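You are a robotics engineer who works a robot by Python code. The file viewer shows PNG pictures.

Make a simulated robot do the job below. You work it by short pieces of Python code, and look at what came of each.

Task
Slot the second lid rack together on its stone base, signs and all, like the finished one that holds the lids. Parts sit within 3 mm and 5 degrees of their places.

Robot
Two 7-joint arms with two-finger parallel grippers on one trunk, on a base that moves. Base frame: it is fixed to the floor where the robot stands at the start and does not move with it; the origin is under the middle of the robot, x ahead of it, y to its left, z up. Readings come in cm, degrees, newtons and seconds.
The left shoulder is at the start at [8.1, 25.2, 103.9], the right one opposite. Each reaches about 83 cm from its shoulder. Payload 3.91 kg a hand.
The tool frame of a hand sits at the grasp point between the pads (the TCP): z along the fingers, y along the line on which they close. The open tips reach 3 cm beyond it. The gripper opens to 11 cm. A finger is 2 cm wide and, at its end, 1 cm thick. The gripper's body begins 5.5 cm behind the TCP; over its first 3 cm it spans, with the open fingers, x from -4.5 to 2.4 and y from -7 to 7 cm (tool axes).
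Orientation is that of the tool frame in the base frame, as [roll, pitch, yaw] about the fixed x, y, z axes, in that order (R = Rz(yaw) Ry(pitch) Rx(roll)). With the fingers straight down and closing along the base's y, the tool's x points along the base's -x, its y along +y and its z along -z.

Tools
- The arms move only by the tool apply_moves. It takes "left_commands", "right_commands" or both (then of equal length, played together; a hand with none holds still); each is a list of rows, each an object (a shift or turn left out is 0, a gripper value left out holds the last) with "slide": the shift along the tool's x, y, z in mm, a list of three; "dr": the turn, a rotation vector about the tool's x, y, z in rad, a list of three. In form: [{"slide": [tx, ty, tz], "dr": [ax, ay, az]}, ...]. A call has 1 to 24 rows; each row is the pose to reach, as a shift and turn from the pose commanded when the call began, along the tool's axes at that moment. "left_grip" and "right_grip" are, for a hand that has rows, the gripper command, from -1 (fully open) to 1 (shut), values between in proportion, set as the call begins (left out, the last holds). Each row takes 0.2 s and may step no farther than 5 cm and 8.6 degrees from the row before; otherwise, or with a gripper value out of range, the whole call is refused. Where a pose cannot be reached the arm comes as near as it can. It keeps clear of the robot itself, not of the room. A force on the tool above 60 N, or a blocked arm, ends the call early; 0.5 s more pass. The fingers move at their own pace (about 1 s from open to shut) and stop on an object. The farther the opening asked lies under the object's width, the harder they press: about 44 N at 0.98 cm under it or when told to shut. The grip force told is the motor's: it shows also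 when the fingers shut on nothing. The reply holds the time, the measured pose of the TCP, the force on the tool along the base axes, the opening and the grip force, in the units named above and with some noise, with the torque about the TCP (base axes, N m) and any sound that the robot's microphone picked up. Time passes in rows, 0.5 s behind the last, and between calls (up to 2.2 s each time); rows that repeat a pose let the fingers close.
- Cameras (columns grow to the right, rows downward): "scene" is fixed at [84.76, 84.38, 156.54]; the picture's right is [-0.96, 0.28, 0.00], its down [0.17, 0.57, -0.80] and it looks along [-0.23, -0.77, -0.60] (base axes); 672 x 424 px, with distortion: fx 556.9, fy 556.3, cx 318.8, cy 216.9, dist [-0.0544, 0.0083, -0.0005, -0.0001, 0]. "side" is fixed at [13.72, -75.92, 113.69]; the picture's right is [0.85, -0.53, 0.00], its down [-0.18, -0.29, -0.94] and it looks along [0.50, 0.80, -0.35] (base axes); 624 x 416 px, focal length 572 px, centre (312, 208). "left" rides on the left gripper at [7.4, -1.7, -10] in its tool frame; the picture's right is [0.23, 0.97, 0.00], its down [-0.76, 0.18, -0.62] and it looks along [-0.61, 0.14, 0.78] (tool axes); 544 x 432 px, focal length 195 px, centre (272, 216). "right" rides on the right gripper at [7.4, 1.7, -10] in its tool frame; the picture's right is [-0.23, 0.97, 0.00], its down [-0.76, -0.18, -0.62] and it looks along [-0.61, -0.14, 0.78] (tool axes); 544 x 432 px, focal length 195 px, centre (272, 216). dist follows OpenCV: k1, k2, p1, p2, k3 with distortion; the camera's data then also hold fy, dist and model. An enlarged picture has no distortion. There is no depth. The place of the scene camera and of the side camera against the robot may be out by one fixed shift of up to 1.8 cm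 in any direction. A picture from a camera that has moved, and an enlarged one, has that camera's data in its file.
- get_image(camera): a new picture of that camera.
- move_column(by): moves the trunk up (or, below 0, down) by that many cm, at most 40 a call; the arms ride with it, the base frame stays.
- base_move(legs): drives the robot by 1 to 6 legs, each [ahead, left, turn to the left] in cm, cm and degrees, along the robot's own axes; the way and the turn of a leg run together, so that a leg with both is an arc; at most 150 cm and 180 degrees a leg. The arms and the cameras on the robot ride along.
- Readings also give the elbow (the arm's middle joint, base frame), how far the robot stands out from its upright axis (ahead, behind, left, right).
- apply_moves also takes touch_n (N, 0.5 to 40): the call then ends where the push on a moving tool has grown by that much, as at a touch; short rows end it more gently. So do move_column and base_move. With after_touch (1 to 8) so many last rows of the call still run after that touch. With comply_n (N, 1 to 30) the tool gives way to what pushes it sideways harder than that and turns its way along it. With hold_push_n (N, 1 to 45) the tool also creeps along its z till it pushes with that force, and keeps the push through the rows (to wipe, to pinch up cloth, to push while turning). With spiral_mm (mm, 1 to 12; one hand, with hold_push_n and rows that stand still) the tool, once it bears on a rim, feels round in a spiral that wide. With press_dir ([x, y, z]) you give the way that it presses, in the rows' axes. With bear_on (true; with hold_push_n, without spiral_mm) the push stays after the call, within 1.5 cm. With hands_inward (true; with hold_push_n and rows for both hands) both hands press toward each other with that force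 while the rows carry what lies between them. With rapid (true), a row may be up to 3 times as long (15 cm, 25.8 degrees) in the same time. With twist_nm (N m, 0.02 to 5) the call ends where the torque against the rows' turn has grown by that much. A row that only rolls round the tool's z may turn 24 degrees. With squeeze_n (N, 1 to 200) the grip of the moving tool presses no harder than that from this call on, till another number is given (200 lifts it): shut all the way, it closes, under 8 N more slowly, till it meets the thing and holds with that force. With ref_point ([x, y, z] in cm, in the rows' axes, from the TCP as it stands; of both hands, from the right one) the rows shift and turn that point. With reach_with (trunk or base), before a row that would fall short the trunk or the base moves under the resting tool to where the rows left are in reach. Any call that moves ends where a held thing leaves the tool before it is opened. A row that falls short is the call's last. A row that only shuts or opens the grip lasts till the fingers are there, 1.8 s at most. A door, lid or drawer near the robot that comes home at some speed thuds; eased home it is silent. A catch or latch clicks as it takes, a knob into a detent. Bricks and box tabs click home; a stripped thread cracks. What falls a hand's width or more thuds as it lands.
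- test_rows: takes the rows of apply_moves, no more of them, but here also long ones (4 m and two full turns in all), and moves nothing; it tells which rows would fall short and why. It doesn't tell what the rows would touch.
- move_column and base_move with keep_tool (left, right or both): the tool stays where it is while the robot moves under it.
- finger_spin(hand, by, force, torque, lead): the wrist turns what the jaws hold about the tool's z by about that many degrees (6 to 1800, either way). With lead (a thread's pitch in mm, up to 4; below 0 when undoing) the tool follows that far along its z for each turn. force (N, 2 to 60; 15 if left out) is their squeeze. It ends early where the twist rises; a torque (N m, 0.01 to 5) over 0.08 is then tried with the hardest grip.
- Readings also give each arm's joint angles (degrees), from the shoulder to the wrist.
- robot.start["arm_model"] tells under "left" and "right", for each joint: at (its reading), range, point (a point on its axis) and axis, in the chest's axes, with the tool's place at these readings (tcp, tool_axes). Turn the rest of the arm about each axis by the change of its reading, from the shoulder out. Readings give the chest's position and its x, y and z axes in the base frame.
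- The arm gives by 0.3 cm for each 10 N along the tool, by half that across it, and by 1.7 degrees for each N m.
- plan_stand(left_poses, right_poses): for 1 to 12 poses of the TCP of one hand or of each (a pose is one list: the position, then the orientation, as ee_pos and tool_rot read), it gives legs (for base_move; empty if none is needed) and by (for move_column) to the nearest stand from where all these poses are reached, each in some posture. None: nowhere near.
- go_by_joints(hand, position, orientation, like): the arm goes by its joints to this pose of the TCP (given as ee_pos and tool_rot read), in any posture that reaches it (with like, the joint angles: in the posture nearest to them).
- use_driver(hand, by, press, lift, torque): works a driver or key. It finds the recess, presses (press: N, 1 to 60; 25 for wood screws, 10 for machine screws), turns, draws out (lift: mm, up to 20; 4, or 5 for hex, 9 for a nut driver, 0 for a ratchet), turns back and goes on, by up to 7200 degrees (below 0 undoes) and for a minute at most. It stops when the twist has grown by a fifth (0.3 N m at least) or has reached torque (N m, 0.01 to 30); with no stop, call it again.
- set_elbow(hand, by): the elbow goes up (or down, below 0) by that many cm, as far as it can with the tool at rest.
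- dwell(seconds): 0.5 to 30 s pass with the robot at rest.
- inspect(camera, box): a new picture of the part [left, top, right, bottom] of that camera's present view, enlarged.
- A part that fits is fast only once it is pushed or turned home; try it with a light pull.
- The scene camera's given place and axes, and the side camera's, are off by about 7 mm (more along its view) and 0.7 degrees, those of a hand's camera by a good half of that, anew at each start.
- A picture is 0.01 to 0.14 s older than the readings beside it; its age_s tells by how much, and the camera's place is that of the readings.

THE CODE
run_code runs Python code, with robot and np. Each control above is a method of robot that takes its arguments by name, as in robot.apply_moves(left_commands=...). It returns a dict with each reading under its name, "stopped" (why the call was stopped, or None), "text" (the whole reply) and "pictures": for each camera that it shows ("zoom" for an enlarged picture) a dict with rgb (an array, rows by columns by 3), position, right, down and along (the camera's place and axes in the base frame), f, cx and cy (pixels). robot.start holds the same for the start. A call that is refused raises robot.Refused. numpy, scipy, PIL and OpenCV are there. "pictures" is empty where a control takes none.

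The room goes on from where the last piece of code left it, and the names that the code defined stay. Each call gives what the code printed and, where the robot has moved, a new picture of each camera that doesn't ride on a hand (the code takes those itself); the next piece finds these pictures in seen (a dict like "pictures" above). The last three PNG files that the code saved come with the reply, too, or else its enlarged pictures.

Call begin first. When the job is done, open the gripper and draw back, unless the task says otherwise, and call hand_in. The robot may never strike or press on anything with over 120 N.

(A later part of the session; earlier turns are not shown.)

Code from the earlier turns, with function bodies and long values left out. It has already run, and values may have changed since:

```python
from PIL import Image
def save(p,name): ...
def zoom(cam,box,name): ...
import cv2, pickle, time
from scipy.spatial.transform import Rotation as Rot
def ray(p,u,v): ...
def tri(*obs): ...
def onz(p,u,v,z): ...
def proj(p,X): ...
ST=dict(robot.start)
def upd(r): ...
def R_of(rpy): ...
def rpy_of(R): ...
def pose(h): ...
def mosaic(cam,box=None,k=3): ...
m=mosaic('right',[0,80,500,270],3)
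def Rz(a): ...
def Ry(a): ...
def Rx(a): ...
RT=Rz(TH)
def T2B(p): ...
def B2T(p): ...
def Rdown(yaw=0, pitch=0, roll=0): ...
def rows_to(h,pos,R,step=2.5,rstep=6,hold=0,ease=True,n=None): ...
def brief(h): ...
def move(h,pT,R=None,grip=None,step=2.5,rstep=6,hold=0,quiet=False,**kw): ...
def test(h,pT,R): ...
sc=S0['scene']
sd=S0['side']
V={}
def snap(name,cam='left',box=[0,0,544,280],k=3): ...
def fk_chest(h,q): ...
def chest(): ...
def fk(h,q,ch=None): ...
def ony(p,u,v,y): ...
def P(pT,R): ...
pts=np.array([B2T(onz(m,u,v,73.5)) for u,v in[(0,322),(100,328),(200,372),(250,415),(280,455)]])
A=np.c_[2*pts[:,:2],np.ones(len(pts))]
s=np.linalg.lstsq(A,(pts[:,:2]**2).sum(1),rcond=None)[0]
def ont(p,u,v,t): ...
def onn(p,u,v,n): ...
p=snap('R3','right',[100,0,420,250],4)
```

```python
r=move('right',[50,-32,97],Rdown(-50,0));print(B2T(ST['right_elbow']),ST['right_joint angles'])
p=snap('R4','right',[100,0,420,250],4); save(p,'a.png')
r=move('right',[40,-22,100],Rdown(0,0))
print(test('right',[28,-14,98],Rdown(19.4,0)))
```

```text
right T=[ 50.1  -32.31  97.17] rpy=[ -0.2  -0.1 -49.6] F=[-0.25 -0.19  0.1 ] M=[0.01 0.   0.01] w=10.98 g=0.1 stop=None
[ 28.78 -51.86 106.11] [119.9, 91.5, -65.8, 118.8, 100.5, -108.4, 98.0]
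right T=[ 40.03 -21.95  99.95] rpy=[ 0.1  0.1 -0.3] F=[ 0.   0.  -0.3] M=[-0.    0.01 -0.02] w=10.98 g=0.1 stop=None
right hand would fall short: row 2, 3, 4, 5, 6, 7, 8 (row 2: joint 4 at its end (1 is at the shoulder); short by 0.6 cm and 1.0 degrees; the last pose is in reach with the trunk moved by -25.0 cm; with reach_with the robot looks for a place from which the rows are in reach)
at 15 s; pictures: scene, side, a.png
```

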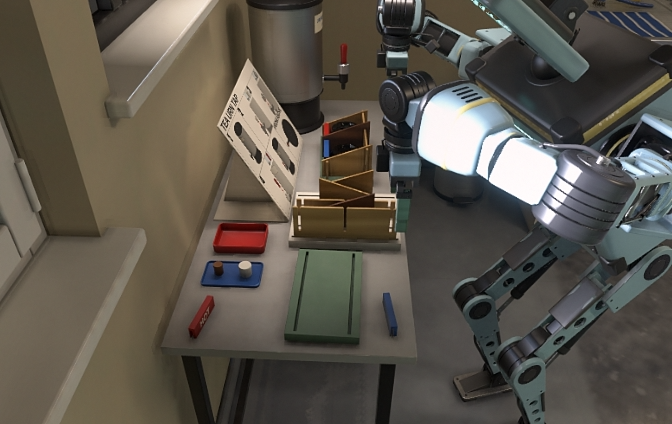

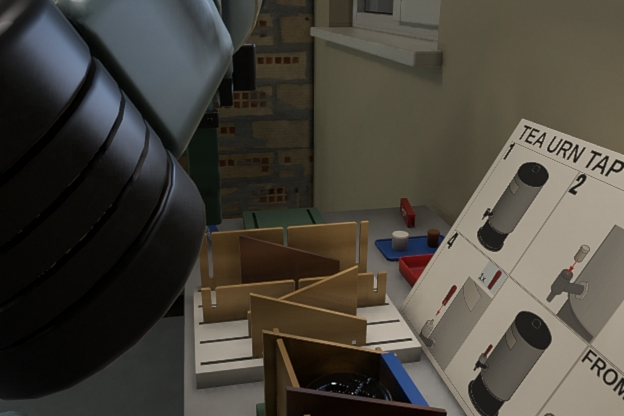

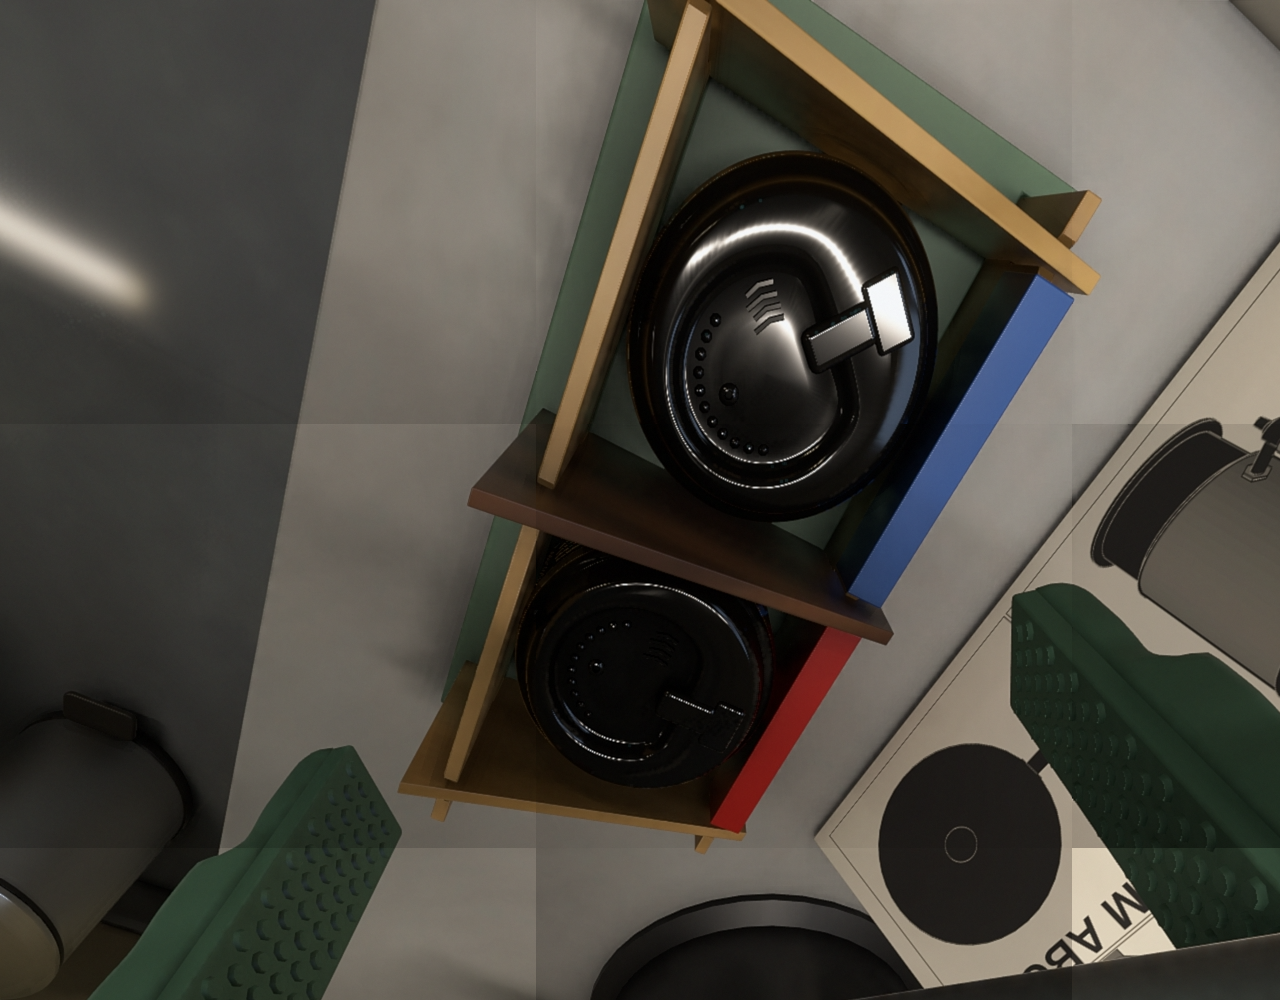

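```python
print('bin',B2T(onz(sc,457,200,0)))
print(B2T(ST['right_elbow']),B2T(ST['left_elbow']))
r=upd(robot.base_move(legs=[[9.4,-6.0,0],[0,0,-19.4]]));print(r['text'])
print(brief('left'));print(brief('right'));print(B2T(ST['right_elbow']),B2T(ST['left_elbow']))
```

```text
bin [  -4.   -118.47    0.  ]
[ 33.47 -49.33 107.01] [ 22.16  48.03 116.15]
time_s: 17.7
left_ee_pos: [58.04, -12.8, 99.96]
left_tool_rot: [179.8, 0.0, 141.3]
left_contact_force: [0.1, 1.0, -0.2]
left_moment: [-0.03, 0.02, 0.02]
left_gripper_width: 10.99
left_grasp_force: 0.0
left_joint angles: [143.7, 28.0, -92.3, 101.6, -70.7, 93.8, -125.7]
left_elbow: [56.96, 17.69, 116.14]
right_ee_pos: [27.08, -48.1, 99.96]
right_tool_rot: [-179.9, 0.0, 141.1]
right_contact_force: [-0.3, -0.2, 0.2]
right_moment: [0.02, 0.02, -0.01]
right_gripper_width: 10.98
right_grasp_force: 0.1
right_joint angles: [124.2, 81.9, -58.5, 139.5, 116.2, -110.5, 82.1]
right_elbow: [4.44, -65.53, 107.12]
trunk travel left (down, up): [-31.5, 20.0]
robot x, y, heading: [9.94, -5.61, -19.6]
stands out: [52.8, 31.3, 44.3, 64.8]
chest position: [15.27, -8.02, 106.31]
chest axes: [[0.7929, -0.2778, -0.5424], [0.3307, 0.9437, 0.0], [0.5119, -0.1793, 0.8401]]
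left T=[59.    7.21 99.96] rpy=[  0.2   0.  -19.3] F=[-0.24  0.98 -0.2 ] M=[-0.03  0.01  0.02] w=10.99 g=0.0 stop=None
right T=[ 41.52 -36.37  99.96] rpy=[ -0.1   0.  -19.5] F=[-0.22 -0.29  0.2 ] M=[ 0.01  0.03 -0.01] w=10.98 g=0.1 stop=None
[ 25.95 -60.33 107.12] [ 47.85  35.61 116.14]
at 18 s; pictures: scene, side
```

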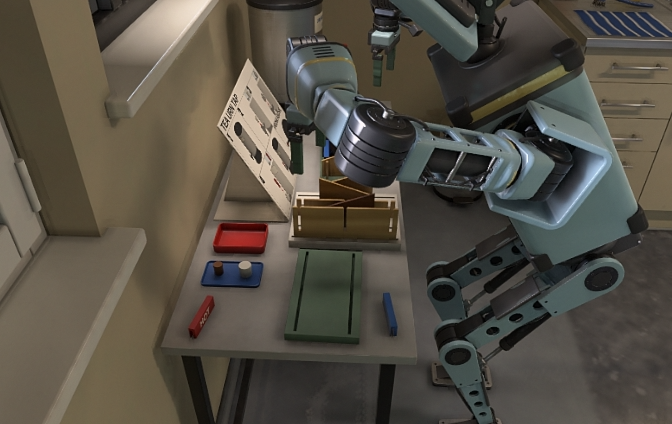

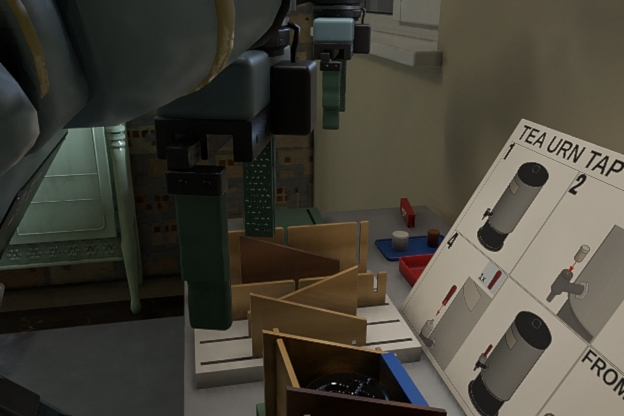

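```python
def camnow(h):
    p=robot.get_image(camera=h)['pictures'][h]; return p
def snapobj(name,h,ptsT,k=4,pad=8):
    p=camnow(h); uv=proj(p,[T2B(x) for x in ptsT])
    box=[int(max(0,uv[:,0].min()-pad)),int(max(0,uv[:,1].min()-pad)),int(min(544,uv[:,0].max()+pad)),int(min(300,uv[:,1].max()+pad))]
    return snap(name,h,box,k)
GB=[[47,9,74.5],[47,37,74.5],[63,9,74.5],[63,37,74.5],[47,9,72.5],[63,37,72.5]]
r=move('left',[54,23,93],Rdown(0,5));print(ST['left_joint angles'],B2T(ST['left_elbow']))
p=snapobj('L2','left',GB); save(p,'a.png')
print(test('left',[55,24,95],Rdown(90,5)))
r=move('left',[55,24,95],Rdown(90,5));print(ST['left_joint angles'],B2T(ST['left_elbow']))
p=snapobj('L3','left',GB); save(p,'b.png')
print(test('left',[55,23,93],Rdown(180,0)))
```

```text
left T=[54.   23.   93.01] rpy=[-0.2  4.8 -0.4] F=[ 0.03 -0.09  0.2 ] M=[-0.02 -0.01  0.04] w=10.99 g=0.1 stop=None
[139.1, 56.9, -97.1, 119.8, -74.7, 93.4, -117.8] [ 38.52  49.05 110.7 ]
every row is in reach
left T=[54.93 24.   95.1 ] rpy=[ 0.1  4.8 90.3] F=[ 0.07 -0.19  0.  ] M=[0.03 0.03 0.  ] w=10.99 g=0.0 stop=None
[145.2, 60.5, -101.0, 119.8, -73.6, 88.1, -31.3] [ 36.45  50.15 112.37]
every row is in reach
at 23 s; pictures: scene, side, a.png, b.png
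```

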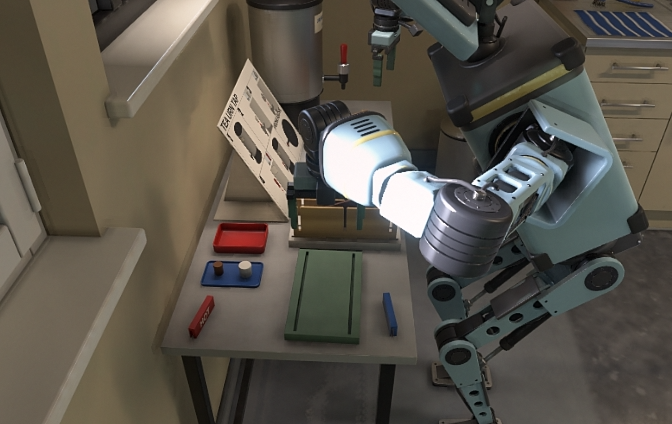

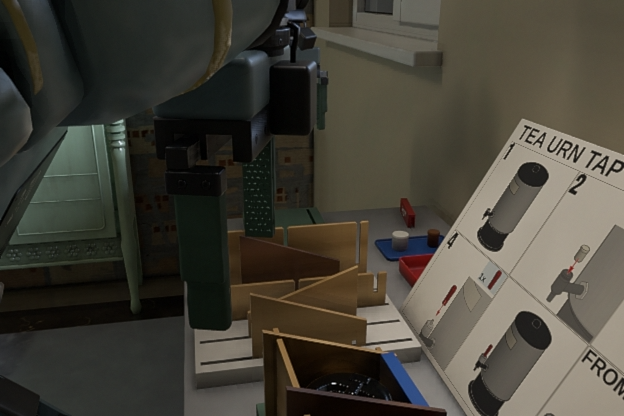

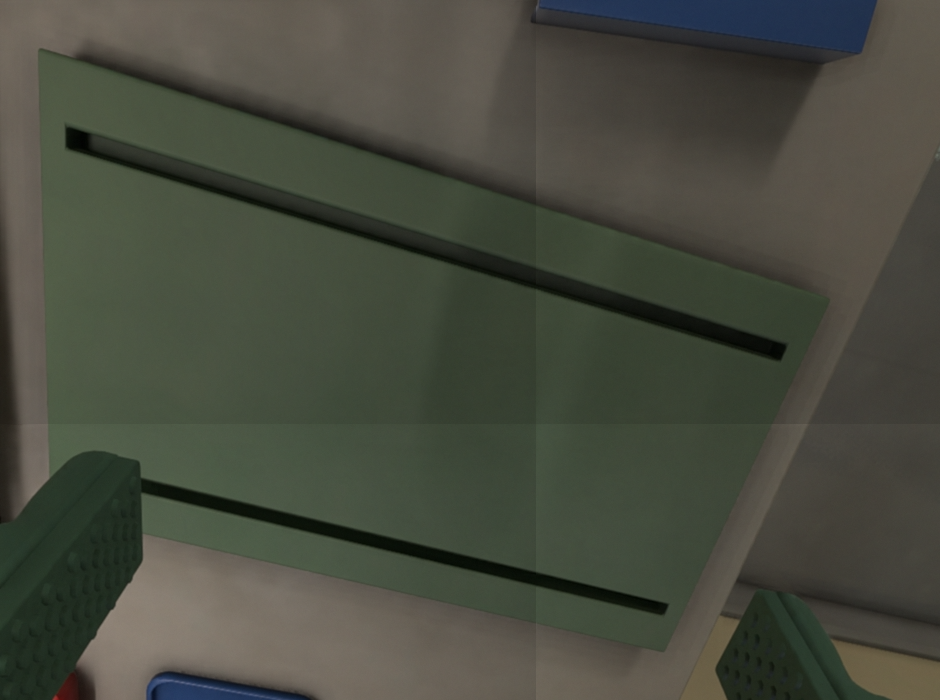

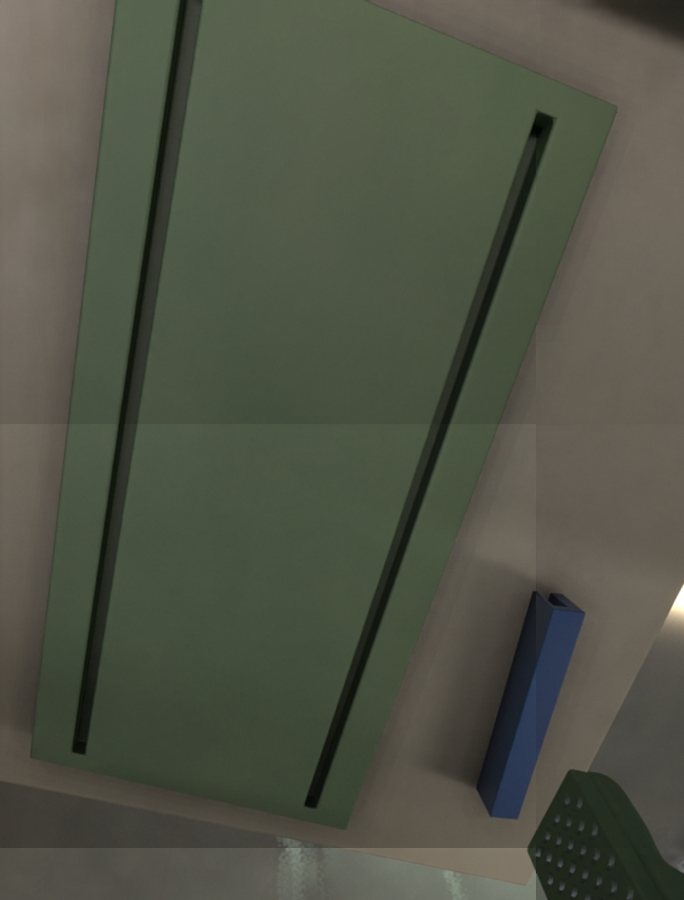

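```python
r=move('left',[53,23,93],Rdown(179,0));print(ST['left_joint angles'],B2T(ST['left_elbow']))
p=snapobj('L4','left',GB); save(p,'a.png')
print(test('left',[55,23,95],Rdown(270,0)))
r=move('left',[55,23,95],Rdown(270,0));print(ST['left_joint angles'],B2T(ST['left_elbow']))
p=snapobj('L5','left',GB); save(p,'b.png')
```

```text
left T=[52.98 23.15 92.88] rpy=[ -0.1  -0.1 178.9] F=[ 0.67 -0.08  0.6 ] M=[-0.01  0.03 -0.01] w=10.99 g=0.0 stop=None
[150.4, 57.9, -109.2, 125.0, -75.7, 85.8, 63.0] [ 36.97  49.21 113.63]
every row is in reach
left T=[55.1  22.84 95.14] rpy=[  0.3   0.1 -89.8] F=[0.05 0.76 0.5 ] M=[-0.02 -0.02  0.02] w=10.99 g=0.1 stop=None
[150.6, 55.5, -106.8, 119.9, -73.6, 88.0, 151.8] [ 37.75  48.48 114.18]
at 30 s; pictures: scene, side, a.png, b.png
```

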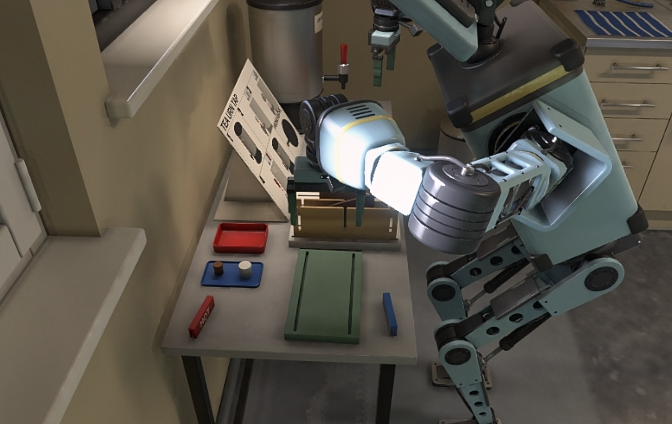

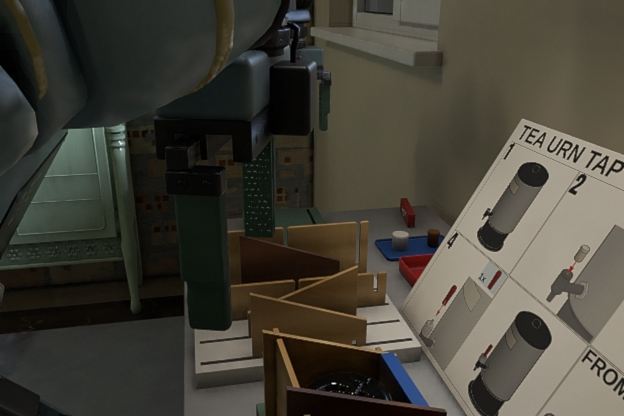

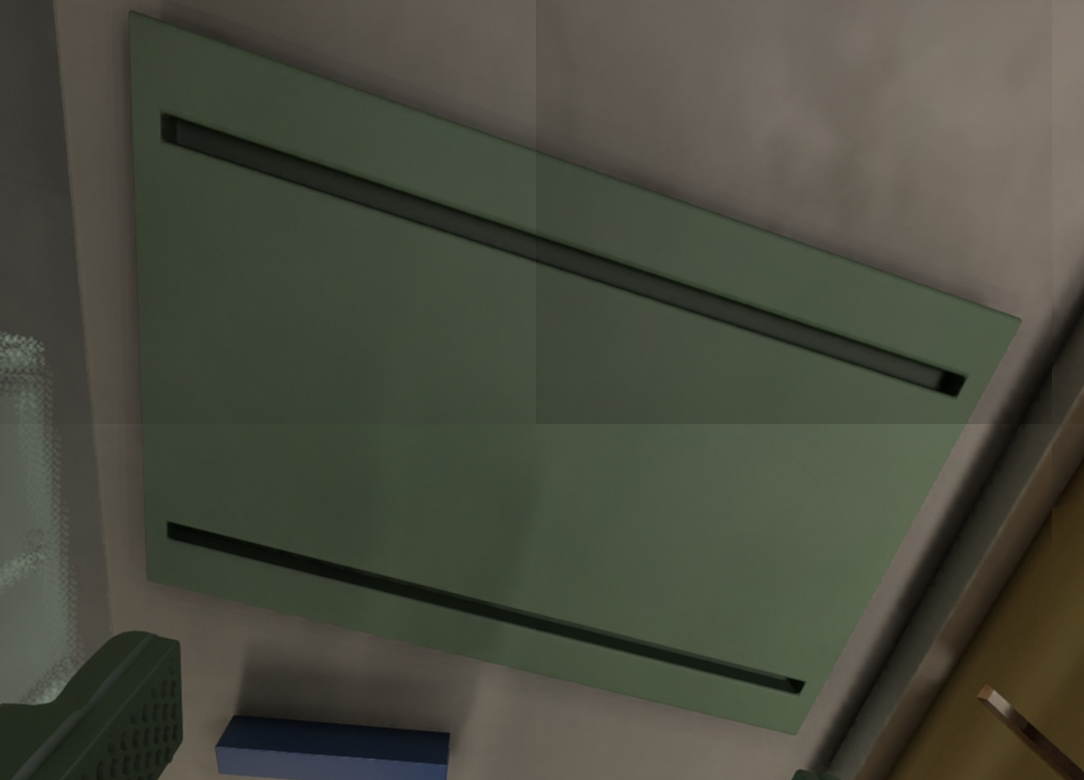

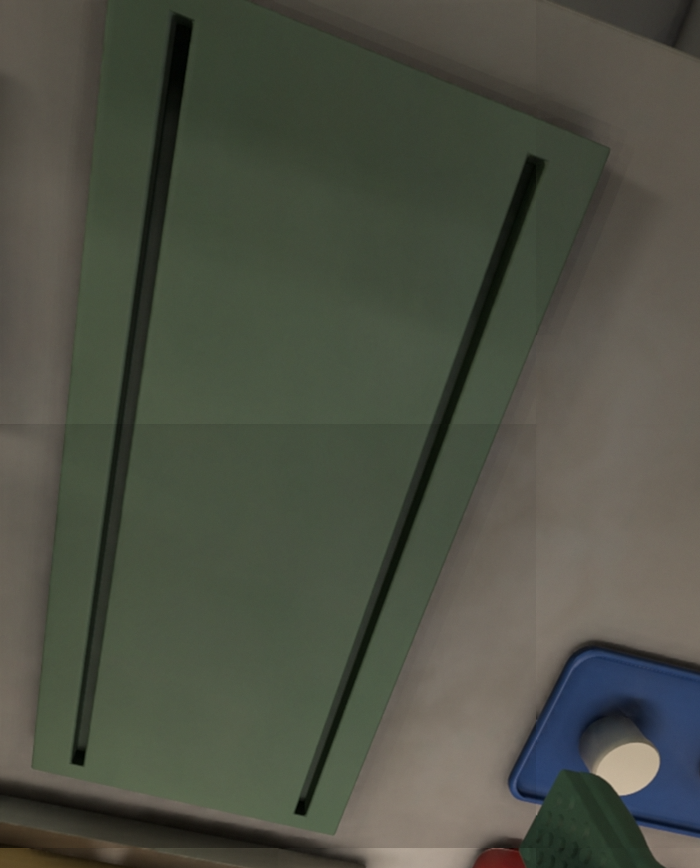

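```python
r=move('left',[55,23,95],Rdown(150,0),quiet=True)
r=move('left',[55,23,93],Rdown(30,0),quiet=True)
r=move('left',[50,20,88],Rdown(0,-15));print(ST['left_joint angles'])
p=snapobj('L6','left',GB); save(p,'a.png')
r=move('left',[54,18,97],Rdown(0,10),quiet=True)
HB=[[38,-16,74.5],[38,8,74.5],[65,-16,74.5],[65,8,74.5],[39,6,84],[64,6,84],[44,-13,84]]
r=move('left',[53,12,97],Rdown(0,12,-15));print(ST['left_joint angles'])
p=snapobj('L7','left',HB); save(p,'b.png')
```

```text
left T=[49.93 20.19 88.06] rpy=[  0.  -15.3  -0. ] F=[ 0.19 -0.25 -0.2 ] M=[ 0.    0.02 -0.01] w=10.99 g=0.0 stop=None
[131.3, 59.9, -96.7, 142.5, -102.1, 85.1, -96.7]
left T=[52.99 11.94 96.82] rpy=[-15.   11.8   0.5] F=[-0.03 -0.22 -0.8 ] M=[-0.01 -0.01  0.  ] w=10.99 g=0.1 stop=None
[134.8, 45.6, -86.8, 114.8, -61.7, 86.5, -107.3]
at 44 s; pictures: scene, side, a.png, b.png
```

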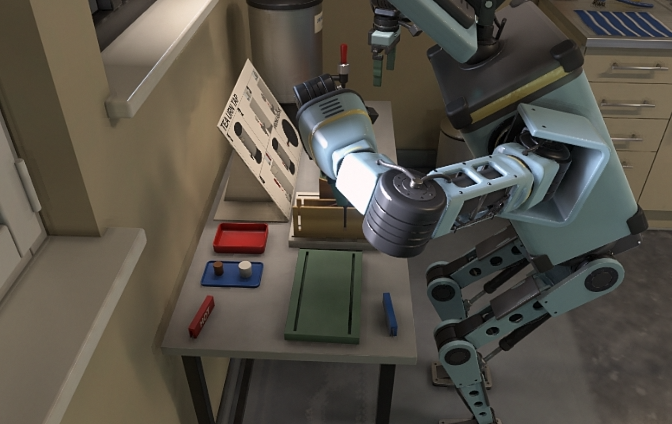

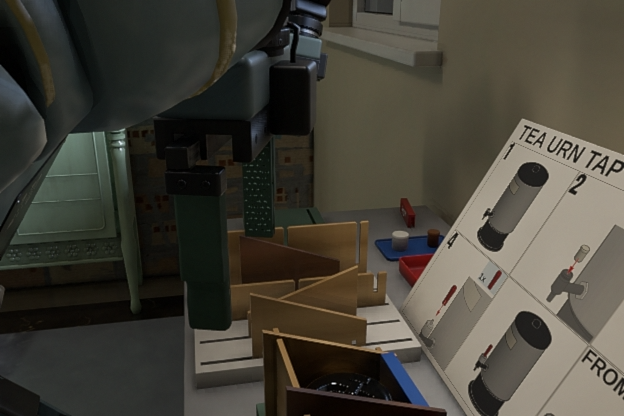

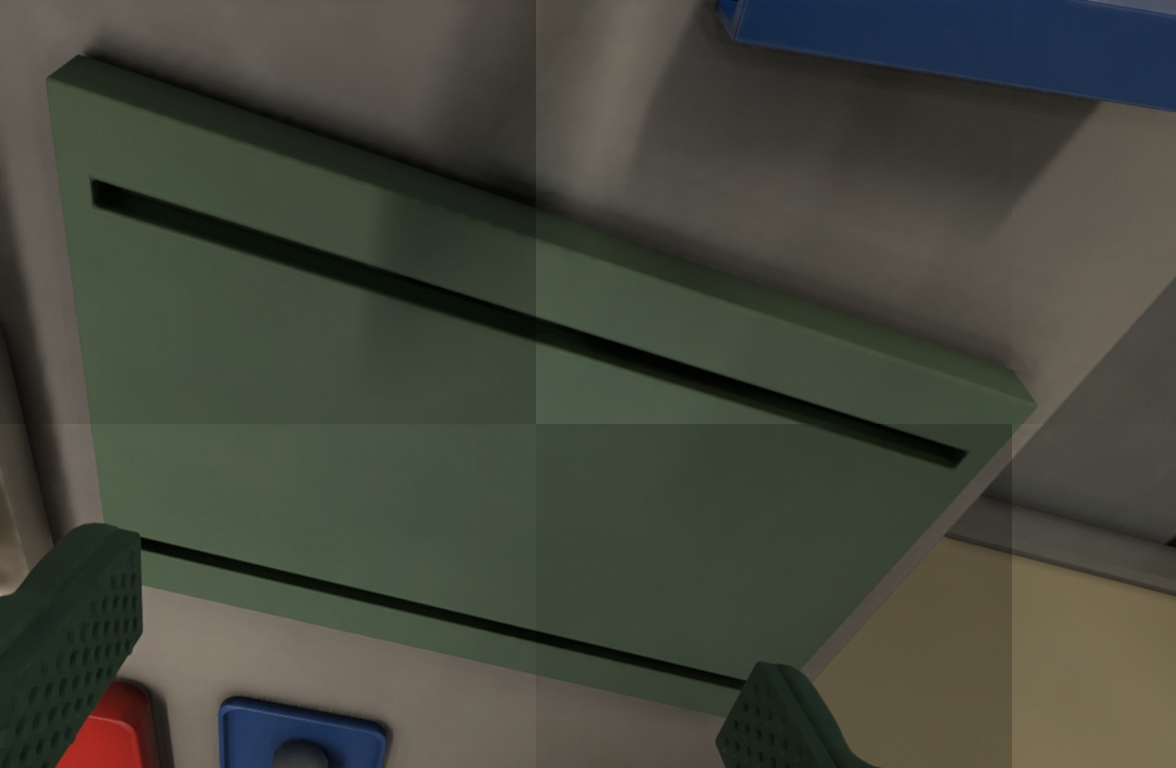

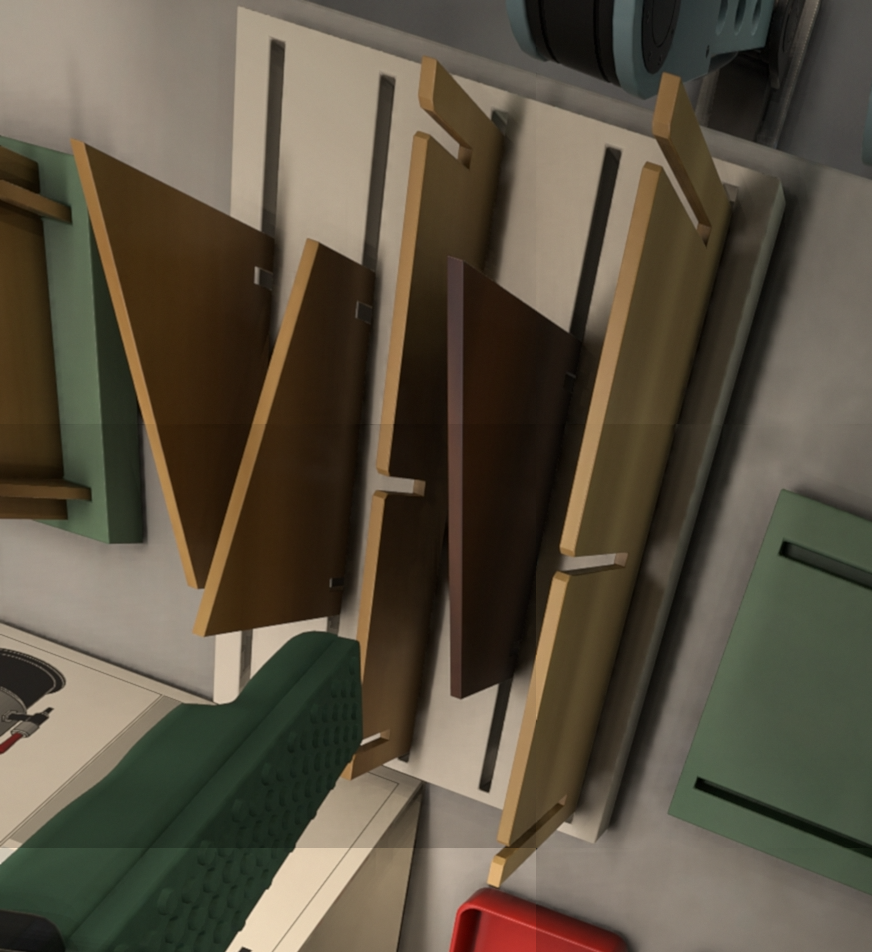

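```python
r=move('left',[54,-4,98],Rdown(0,8,0));print(ST['left_joint angles'])
p=snapobj('L8','left',HB); save(p,'a.png')
print(test('left',[51,-3,98],Rdown(90,0)))
r=move('left',[51,-3,98],Rdown(90,0));print(ST['left_joint angles'])
p=snapobj('L9','left',HB); save(p,'b.png')
```

```text
left T=[53.98 -3.99 98.11] rpy=[ 0.2  8.  -0.1] F=[-0.19 -0.07 -0.5 ] M=[ 0.02  0.02 -0.02] w=10.99 g=0.2 stop=None
[140.7, 11.0, -91.1, 95.0, -64.4, 92.0, -96.0]
every row is in reach
left T=[51.02 -2.94 97.82] rpy=[ 0.1  0.3 90.2] F=[-0.77  0.68 -0.1 ] M=[0.01 0.01 0.01] w=10.99 g=0.0 stop=None
[152.5, 13.1, -100.6, 107.3, -62.8, 78.8, -1.1]
at 49 s; pictures: scene, side, a.png, b.png
```

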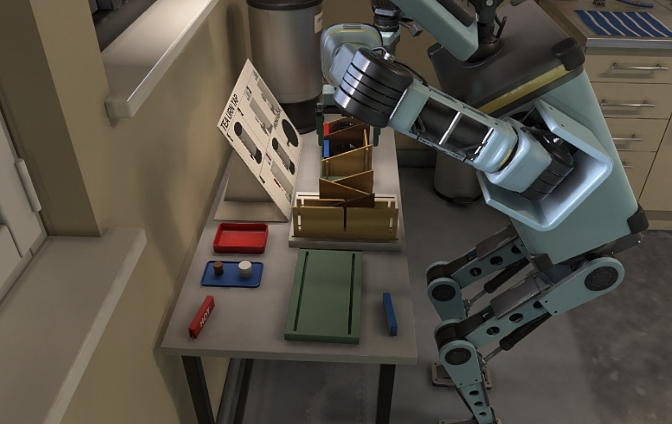

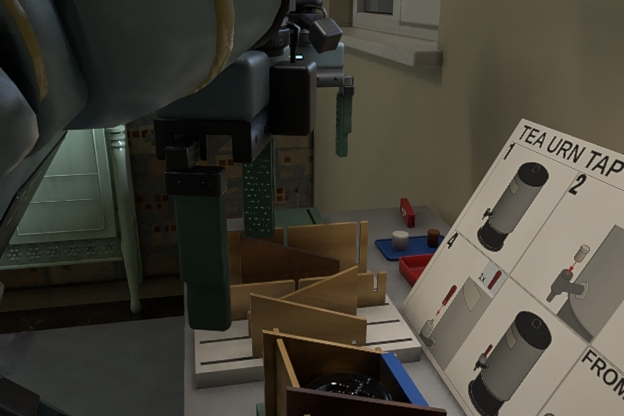

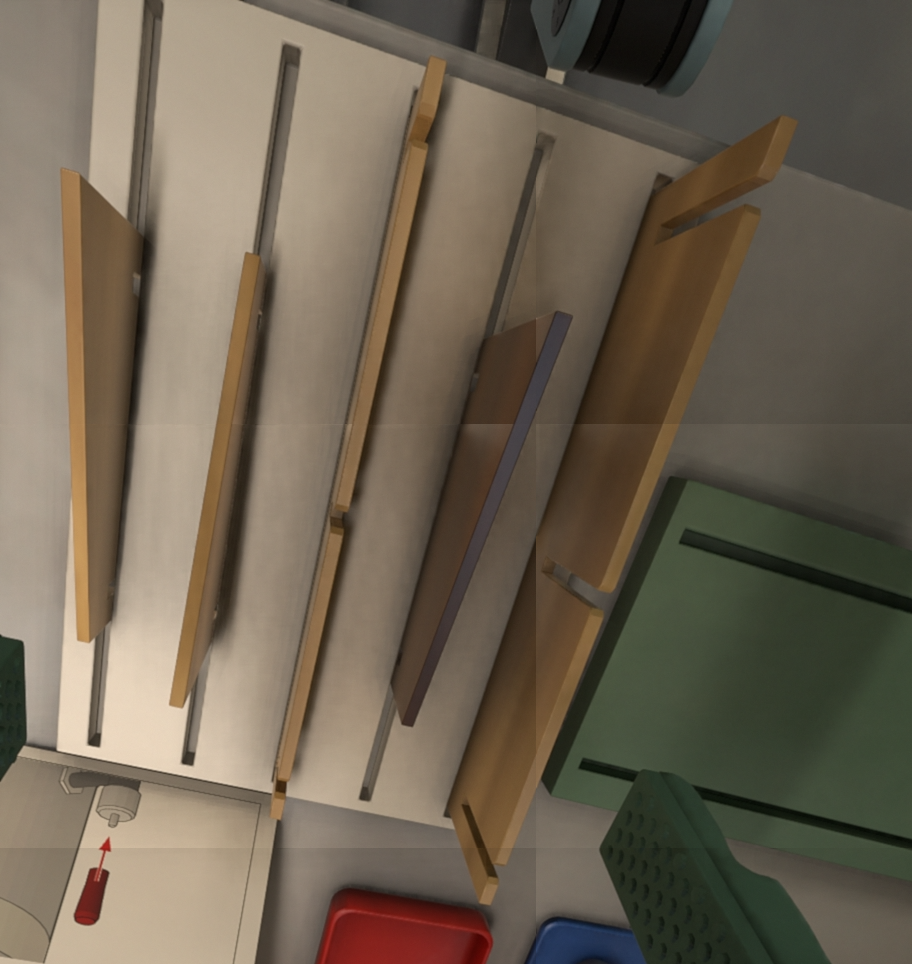

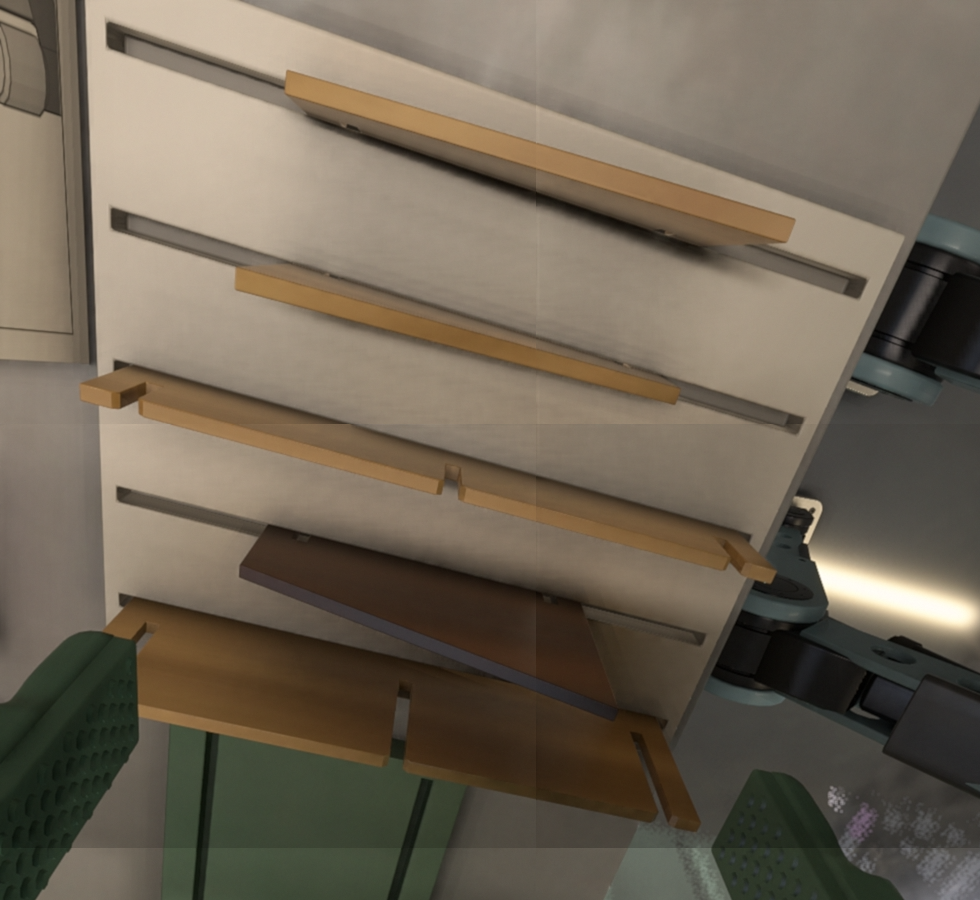

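```python
from scipy.optimize import least_squares
OB={
'C_NR':dict(L1=(589,230),L2=(39,48),L3=(617,106),L4=(795,734),L5=(33,767),L6=(47,79),L7=(782,490),L8=(686,481)),
'C_NL':dict(L1=(1027,384),L2=(829,299),L3=(346,829),L4=(147,580),L6=(1037,405)),
'C_FL':dict(L1=(938,603),L2=(664,651),L3=(31,757),L4=(129,11),L5=(610,149)),
'C_FR':dict(L4=(1021,319),L5=(334,834),L7=(668,813),L8=(553,794)),
'GN_Rn':dict(L1=(598,270),L2=(65,124),L3=(556,118),L4=(799,694),L5=(70,764),L6=(90,176),L7=(784,540),L8=(685,528)),
'GN_Rf':dict(L1=(597,283),L2=(65,148),L3=(536,110),L4=(805,681),L5=(84,767),L6=(92,207),L7=(779,555),L8=(680,544)),
'GN_Ln':dict(L1=(1006,409),L2=(788,344),L3=(316,809),L4=(167,538),L5=(172,11),L6=(969,452)),
'GN_Lf':dict(L1=(1002,419),L2=(780,361),L3=(304,806),L4=(167,521),L5=(194,19),L6=(955,469)),
'GF_Rn':dict(L1=(574,467),L4=(956,398),L5=(293,814),L7=(698,777),L8=(583,758)),
'GF_Rf':dict(L1=(573,478),L4=(968,375),L5=(306,817),L7=(694,788),L8=(579,768)),
'GF_Ln':dict(L1=(941,571),L2=(669,604),L3=(85,755),L4=(162,141),L5=(528,153)),
'GF_Lf':dict(L1=(938,578),L2=(664,615),L3=(72,752),L4=(161,111),L5=(547,160)),
'H_NR':dict(L7=(238,7),L9=(905,236)),'H_FR':dict(L7=(214,702),L8=(57,750)),
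'g1nR':dict(L7=(271,38),L9=(868,279)),'g1nL':dict(L7=(286,41),L9=(857,298),L8=(163,4)),
'g1fR':dict(L8=(88,745),L9=(106,18)),'g1fL':dict(L8=(101,747),L9=(107,47)),
'g2nR':dict(L7=(380,73),L8=(282,41),L9=(805,417)),'g2nL':dict(L7=(395,77),L8=(302,47),L9=(797,435)),
'g2fR':dict(L8=(182,764),L9=(111,206)),'g2fL':dict(L8=(194,766),L9=(112,229)),
'g4nR':dict(L7=(606,146),L8=(537,131),L9=(707,634)),'g4nL':dict(L7=(622,151),L8=(557,138),L9=(701,647)),
'g4fR':dict(L7=(479,790),L8=(359,799),L9=(117,485)),'g4fL':dict(L7=(490,793),L8=(371,801),L9=(118,500)),
'D1tR':dict(L7=(71,139),L8=(61,168),L9=(795,219)),'D1tL':dict(L7=(84,143),L8=(79,174),L9=(787,242)),
'D1lR':dict(L7=(189,586),L8=(77,640),L9=(287,70)),'D1lL':dict(L7=(199,588),L8=(90,642),L9=(286,93)),
'D2lR':dict(L7=(307,238),L8=(245,252),L9=(680,388)),'D2lL':dict(L7=(319,242),L8=(260,256),L9=(675,404)),
'D2tR':dict(L7=(193,632),L8=(170,705),L9=(236,267)),'D2tL':dict(L7=(205,636),L8=(183,708),L9=(236,289)),
'D3tR':dict(L7=(448,256),L8=(555,311)),'D3tL':dict(L7=(464,260),L8=(572,316)),
'D3lR':dict(L7=(451,695),L8=(402,724),L9=(241,563)),'D3lL':dict(L7=(463,698),L8=(413,726),L9=(240,576)),
}
def corr(p,c,dv=None):
    # c: [dx,dy,dz (cm, camera frame), rx,ry,rz (deg), fscale]; returns camera in TABLE frame
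    Rc=np.stack([p['right'],p['down'],p['along']],1);U,_,Vt=np.linalg.svd(Rc);Rc=U@Vt
    pos=np.array(p['position'])+Rc@c[:3]
    Rc=Rc@Rot.from_rotvec(np.radians(c[3:6])).as_matrix()
    Rc=RT.T@Rc;pos=RT.T@pos
    if dv is not None:
        pos=pos+dv[:3];Rc=Rot.from_rotvec(np.radians(dv[3:6])).as_matrix()@Rc
    return dict(position=pos,right=Rc[:,0],down=Rc[:,1],along=Rc[:,2],f=p['f']*(1+c[6]),cx=p['cx'],cy=p['cy'],rgb=p['rgb'])
def BA(OB,sp=0.02,sr=0.05,sf=0.002):
    names=list(OB);views=sorted({v for o in OB.values() for v in o})
    X0=np.array([B2T(tri(*[(V[v],*uv) for v,uv in OB[n].items()])[0]) for n in names])
    def res(x,split=False):
        c=x[:7];dv=x[7:7+6*len(views)].reshape(-1,6);X=x[7+6*len(views):].reshape(-1,3);r=[]
        for i,v in enumerate(views):
            cam=corr(V[v],c,dv[i]);idx=[j for j,n in enumerate(names) if v in OB[n]]
            r.append((proj(cam,X[idx])-np.array([OB[names[j]][v] for j in idx])).ravel()/0.7)
        if split: return r
        return np.concatenate(r+[(dv[:,:3]/sp).ravel(),(dv[:,3:]/sr).ravel(),c[:3]/0.4,c[3:6]/0.5,[c[6]/sf]])
    x0=np.r_[np.zeros(7+6*len(views)),X0.ravel()]
    s=least_squares(res,x0,loss='soft_l1',x_scale='jac');x=s.x
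    cov=np.linalg.inv(s.jac.T@s.jac)
    print('cam',np.round(x[:7],4).tolist(),'sd',np.round(np.sqrt(np.diag(cov))[:7],4).tolist())
    for v,r,d in zip(views,res(x,True),x[7:7+6*len(views)].reshape(-1,6)): print(v,'rms',round(0.7*np.sqrt((r**2).mean()),2),'max',round(0.7*abs(r).max(),1),np.round(d,3).tolist())
    return x[:7],dict(zip(names,x[7+6*len(views):].reshape(-1,3)))
cL,PT=BA(OB)
for n,X in PT.items(): print(n,X)
```

```text
cam [0.2439, -0.0322, 0.4437, 0.2942, 0.09, 0.1746, -0.001] sd [0.0449, 0.0743, 0.0824, 0.0806, 0.088, 0.096, 0.0015]
L1 rms 0.53 max 1.2 [-0.012, -0.007, 0.041, -0.022, 0.055, -0.007]
L2 rms 0.39 max 1.1 [0.084, 0.007, -0.003, 0.026, -0.184, 0.014]
L3 rms 0.43 max 1.5 [-0.018, -0.0, 0.001, 0.0, 0.128, 0.0]
L4 rms 0.5 max 1.1 [-0.016, 0.009, 0.028, 0.022, 0.094, -0.016]
L5 rms 0.43 max 1.0 [0.006, -0.009, -0.152, 0.001, -0.015, 0.023]
L6 rms 0.49 max 1.1 [0.005, -0.014, -0.033, -0.116, 0.006, -0.047]
L7 rms 0.64 max 4.2 [0.002, 0.022, 0.027, 0.034, -0.003, 0.006]
L8 rms 0.58 max 3.0 [-0.021, 0.012, -0.092, 0.031, 0.035, -0.019]
L9 rms 0.36 max 1.3 [0.056, -0.016, 0.009, -0.035, -0.14, 0.012]
C_NR [47.42  9.51 74.15]
C_NL [48.4  35.02 74.22]
C_FL [62.81 34.48 74.17]
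C_FR [61.81  8.93 74.09]
GN_Rn [49.08 10.16 74.19]
GN_Rf [49.69 10.16 74.27]
GN_Ln [50.03 34.26 74.24]
GN_Lf [50.61 34.25 74.22]
GF_Rn [59.57  9.76 74.24]
GF_Rf [60.19  9.75 74.24]
GF_Ln [60.52 33.83 74.24]
GF_Lf [61.11 33.83 74.18]
H_NR [ 38.17 -14.1   74.25]
H_FR [ 64.29 -14.51  74.19]
g1nR [ 38.74 -12.79  74.24]
g1nL [ 38.8  -12.24  74.19]
g1fR [ 63.8  -13.17  74.04]
g1fL [ 63.78 -12.57  74.08]
g2nR [38.78 -8.54 74.22]
g2nL [38.79 -7.92 74.29]
g2fR [63.8  -8.83 74.16]
g2fL [63.73 -8.25 74.31]
g4nR [38.9   0.03 74.18]
g4nL [38.94  0.68 74.3 ]
g4fR [63.89 -0.25 74.21]
g4fL [63.88  0.32 74.2 ]
D1tR [ 44.55 -12.81  82.42]
D1tL [ 44.56 -12.35  82.46]
D1lR [ 57.88 -12.98  77.64]
D1lL [ 57.86 -12.53  77.62]
D2lR [44.61 -8.53 77.64]
D2lL [44.61 -8.06 77.66]
D2tR [57.93 -8.68 82.45]
D2tL [57.92 -8.22 82.43]
D3tR [44.73  0.06 83.97]
D3tL [44.72  0.52 83.99]
D3lR [58.03 -0.12 79.22]
D3lL [58.03  0.36 79.16]
at 49 s; pictures: none, as the robot has not moved
```

```python
ims=[]
for i in range(6):
    r=upd(robot.dwell(seconds=0.5))
    z=robot.inspect(camera='left',box=[200,40,290,112])['pictures']['zoom']
    g=cv2.cvtColor(z['rgb'],cv2.COLOR_RGB2GRAY).astype(np.float32);ims.append(g)
    print(brief('left'),z['position'],np.round(z['along'],4).tolist(),np.round(cv2.phaseCorrelate(ims[0].copy(),g.copy())[0],2))
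```

```text
left T=[51.04 -2.92 97.83] rpy=[ 0.1  0.4 90.1] F=[-0.7   0.49 -0.2 ] M=[ 0.    0.02 -0.06] w=10.99 g=0.0 stop=None [ 46.29 -27.28 107.76] [0.0625, 0.6172, -0.7844] [0. 0.]
left T=[51.05 -2.92 97.83] rpy=[ 0.1  0.4 90.1] F=[ 0.99 -0.39 -0.4 ] M=[0.   0.02 0.  ] w=10.99 g=0.0 stop=None [ 46.3  -27.28 107.77] [0.0626, 0.6171, -0.7844] [0.03 0.13]
left T=[51.05 -2.92 97.83] rpy=[ 0.1  0.4 90.1] F=[-0.09 -0.03  0.4 ] M=[ 0.    0.02 -0.03] w=10.99 g=0.1 stop=None [ 46.29 -27.28 107.77] [0.0626, 0.6171, -0.7844] [-0.02  0.16]
left T=[51.05 -2.93 97.83] rpy=[ 0.1  0.4 90.1] F=[ 0.48 -0.15  0.3 ] M=[0.02 0.05 0.01] w=10.99 g=0.0 stop=None [ 46.29 -27.28 107.77] [0.0626, 0.6171, -0.7844] [-0.04  0.2 ]
left T=[51.04 -2.93 97.83] rpy=[ 0.1  0.4 90.1] F=[-0.28  1.39  0.  ] M=[0.04 0.03 0.01] w=10.99 g=0.1 stop=None [ 46.29 -27.28 107.76] [0.0626, 0.6171, -0.7844] [-0.06  0.23]
left T=[51.04 -2.93 97.83] rpy=[ 0.1  0.4 90.1] F=[-0.63 -0.33 -0.7 ] M=[ 0.   -0.01 -0.03] w=10.99 g=0.1 stop=None [ 46.29 -27.28 107.76] [0.0626, 0.6171, -0.7844] [-0.04  0.24]
at 52 s; pictures: scene, side, 165_zoom.png, 167_zoom.png, 169_zoom.png
```

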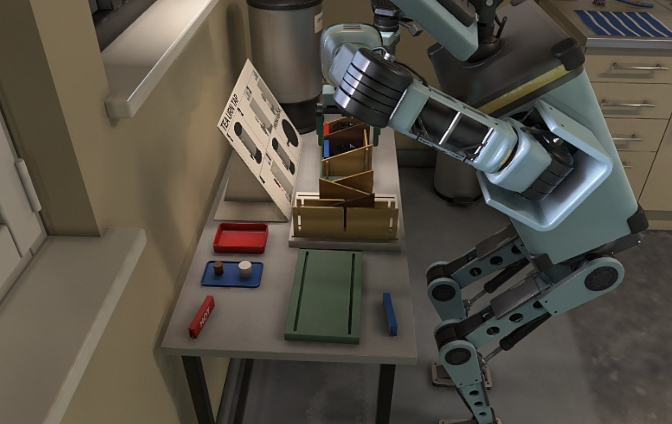

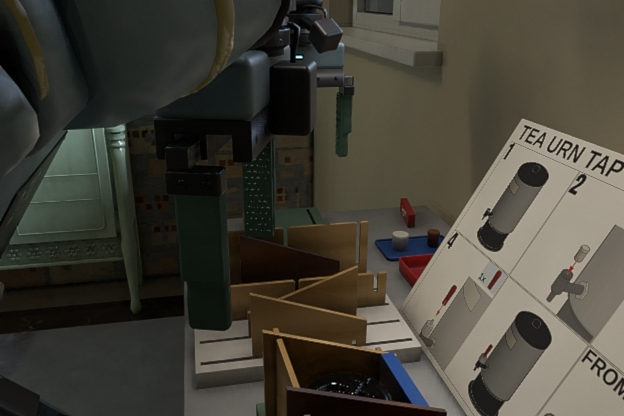

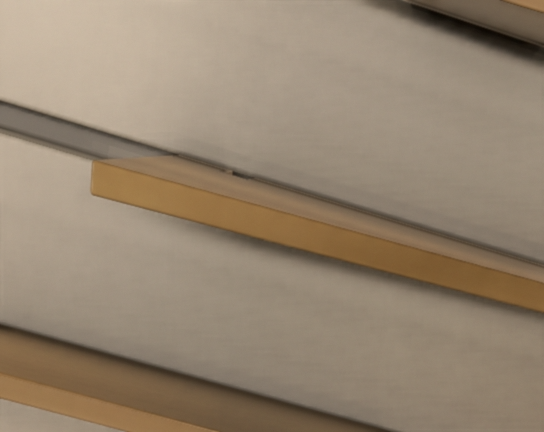

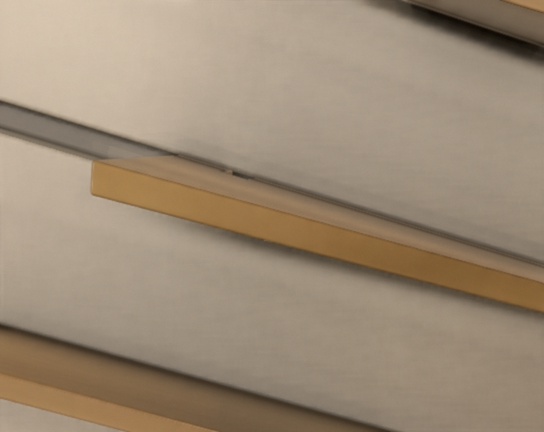

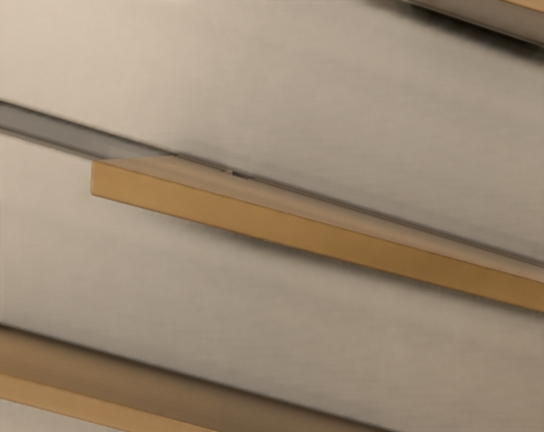

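```python
def rel(h,dT=(0,0,0),rT=(0,0,0),n=2,hold=0,grip=None,quiet=False,**kw):
    # shift (cm) and turn (deg rotvec) in table axes relative to the commanded pose
    R=RT.T@pose(h)[1]
    d=R.T@np.array(dT,float)*10;rv=R.T@np.radians(rT)
    rows=[{'slide':[float(x) for x in d*k/n],'dr':[float(x) for x in rv*k/n]} for k in range(1,n+1)]
    a={h+'_commands':rows+[rows[-1]]*hold}
    if grip is not None:a[h+'_grip']=grip
    r=upd(robot.apply_moves(**a,**kw))
    if not quiet or r['stopped']: print(brief(h))
    return r
def track(X=PT['D2tL']):
    z=robot.inspect(camera='left',box=[200,40,290,112])['pictures']['zoom']
    g=cv2.cvtColor(z['rgb'],cv2.COLOR_RGB2GRAY)
    pr=proj(corr(z,cL),X)[0]
    c=cv2.cornerSubPix(g,np.array([[pr]],np.float32),(9,9),(-1,-1),(3,50,0.01))[0,0]
    return pr,c
print(*track())
for d in[(0,0,0),(0,0,0),(0.1,0,0),(0.1,0,0),(-0.2,0,0),(0,0.1,0),(0,-0.1,0),(3,0,0),(-3,0,0),(0,0,3),(0,0,-3)]:
    rel('left',d,n=3,quiet=True)
    if abs(np.array(d)).max()<1 or sum(d)<0:
        pr,c=track();print(d,brief('left')[:52],'pred',pr,'seen',c,'diff',c-pr)
Image.new('RGB',(8,8)).save('a.png')
```

```text
[ 84.71 189.45] [ 90.31 194.23]
(0, 0, 0) left T=[51.05 -2.93 97.83] rpy=[ 0.1  0.4 90.1] F=[  pred [ 84.89 189.41] seen [ 90.44 194.03] diff [5.56 4.62]
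(0, 0, 0) left T=[51.04 -2.92 97.83] rpy=[ 0.1  0.4 90.1] F=[- pred [ 84.75 189.43] seen [ 90.52 194.17] diff [5.76 4.73]
(0.1, 0, 0) left T=[51.01 -2.91 97.84] rpy=[ 0.1  0.4 90.1] F=[0 pred [ 98.1  190.14] seen [ 96.79 195.42] diff [-1.31  5.28]
(0.1, 0, 0) left T=[51.24 -3.01 97.73] rpy=[ 0.1  0.4 90.1] F=[  pred [106.29 195.62] seen [103.23 196.77] diff [-3.06  1.15]
(-0.2, 0, 0) left T=[50.99 -3.02 97.63] rpy=[ 0.1  0.3 90.1] F=[0 pred [ 93.64 198.3 ] seen [ 91.79 193.83] diff [-1.85 -4.47]
(0, 0.1, 0) left T=[51.14 -2.9  97.7 ] rpy=[ 0.1  0.4 90.1] F=[  pred [ 88.   186.61] seen [ 92.15 186.48] diff [ 4.15 -0.13]
(0, -0.1, 0) left T=[51.16 -3.07 97.7 ] rpy=[ 0.1  0.4 90.1] F=[- pred [100.04 200.41] seen [ 93.58 193.71] diff [-6.45 -6.7 ]
(-3, 0, 0) left T=[51.01 -2.99 97.76] rpy=[ 0.1  0.4 90.1] F=[  pred [ 97.16 194.51] seen [ 95.55 190.42] diff [-1.62 -4.09]
(0, 0, -3) left T=[51.01 -2.93 97.82] rpy=[ 0.2  0.3 90.1] F=[  pred [ 91.37 193.56] seen [ 89.42 188.82] diff [-1.96 -4.74]
at 61 s; pictures: scene, side, a.png
```

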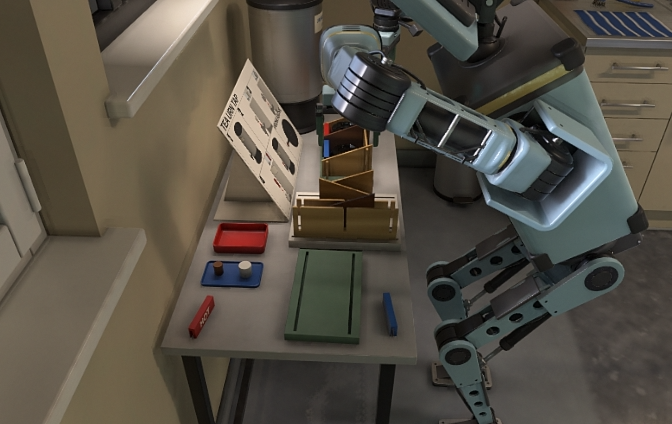

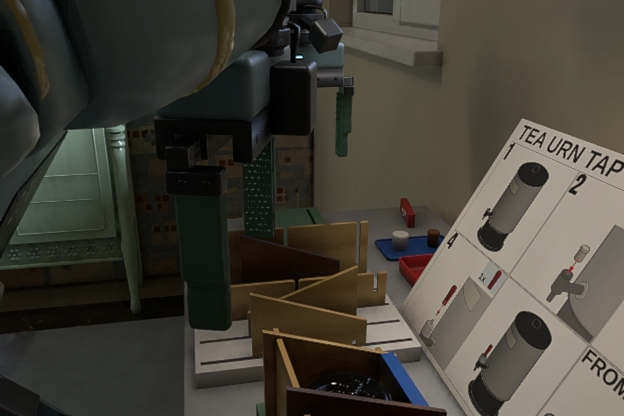

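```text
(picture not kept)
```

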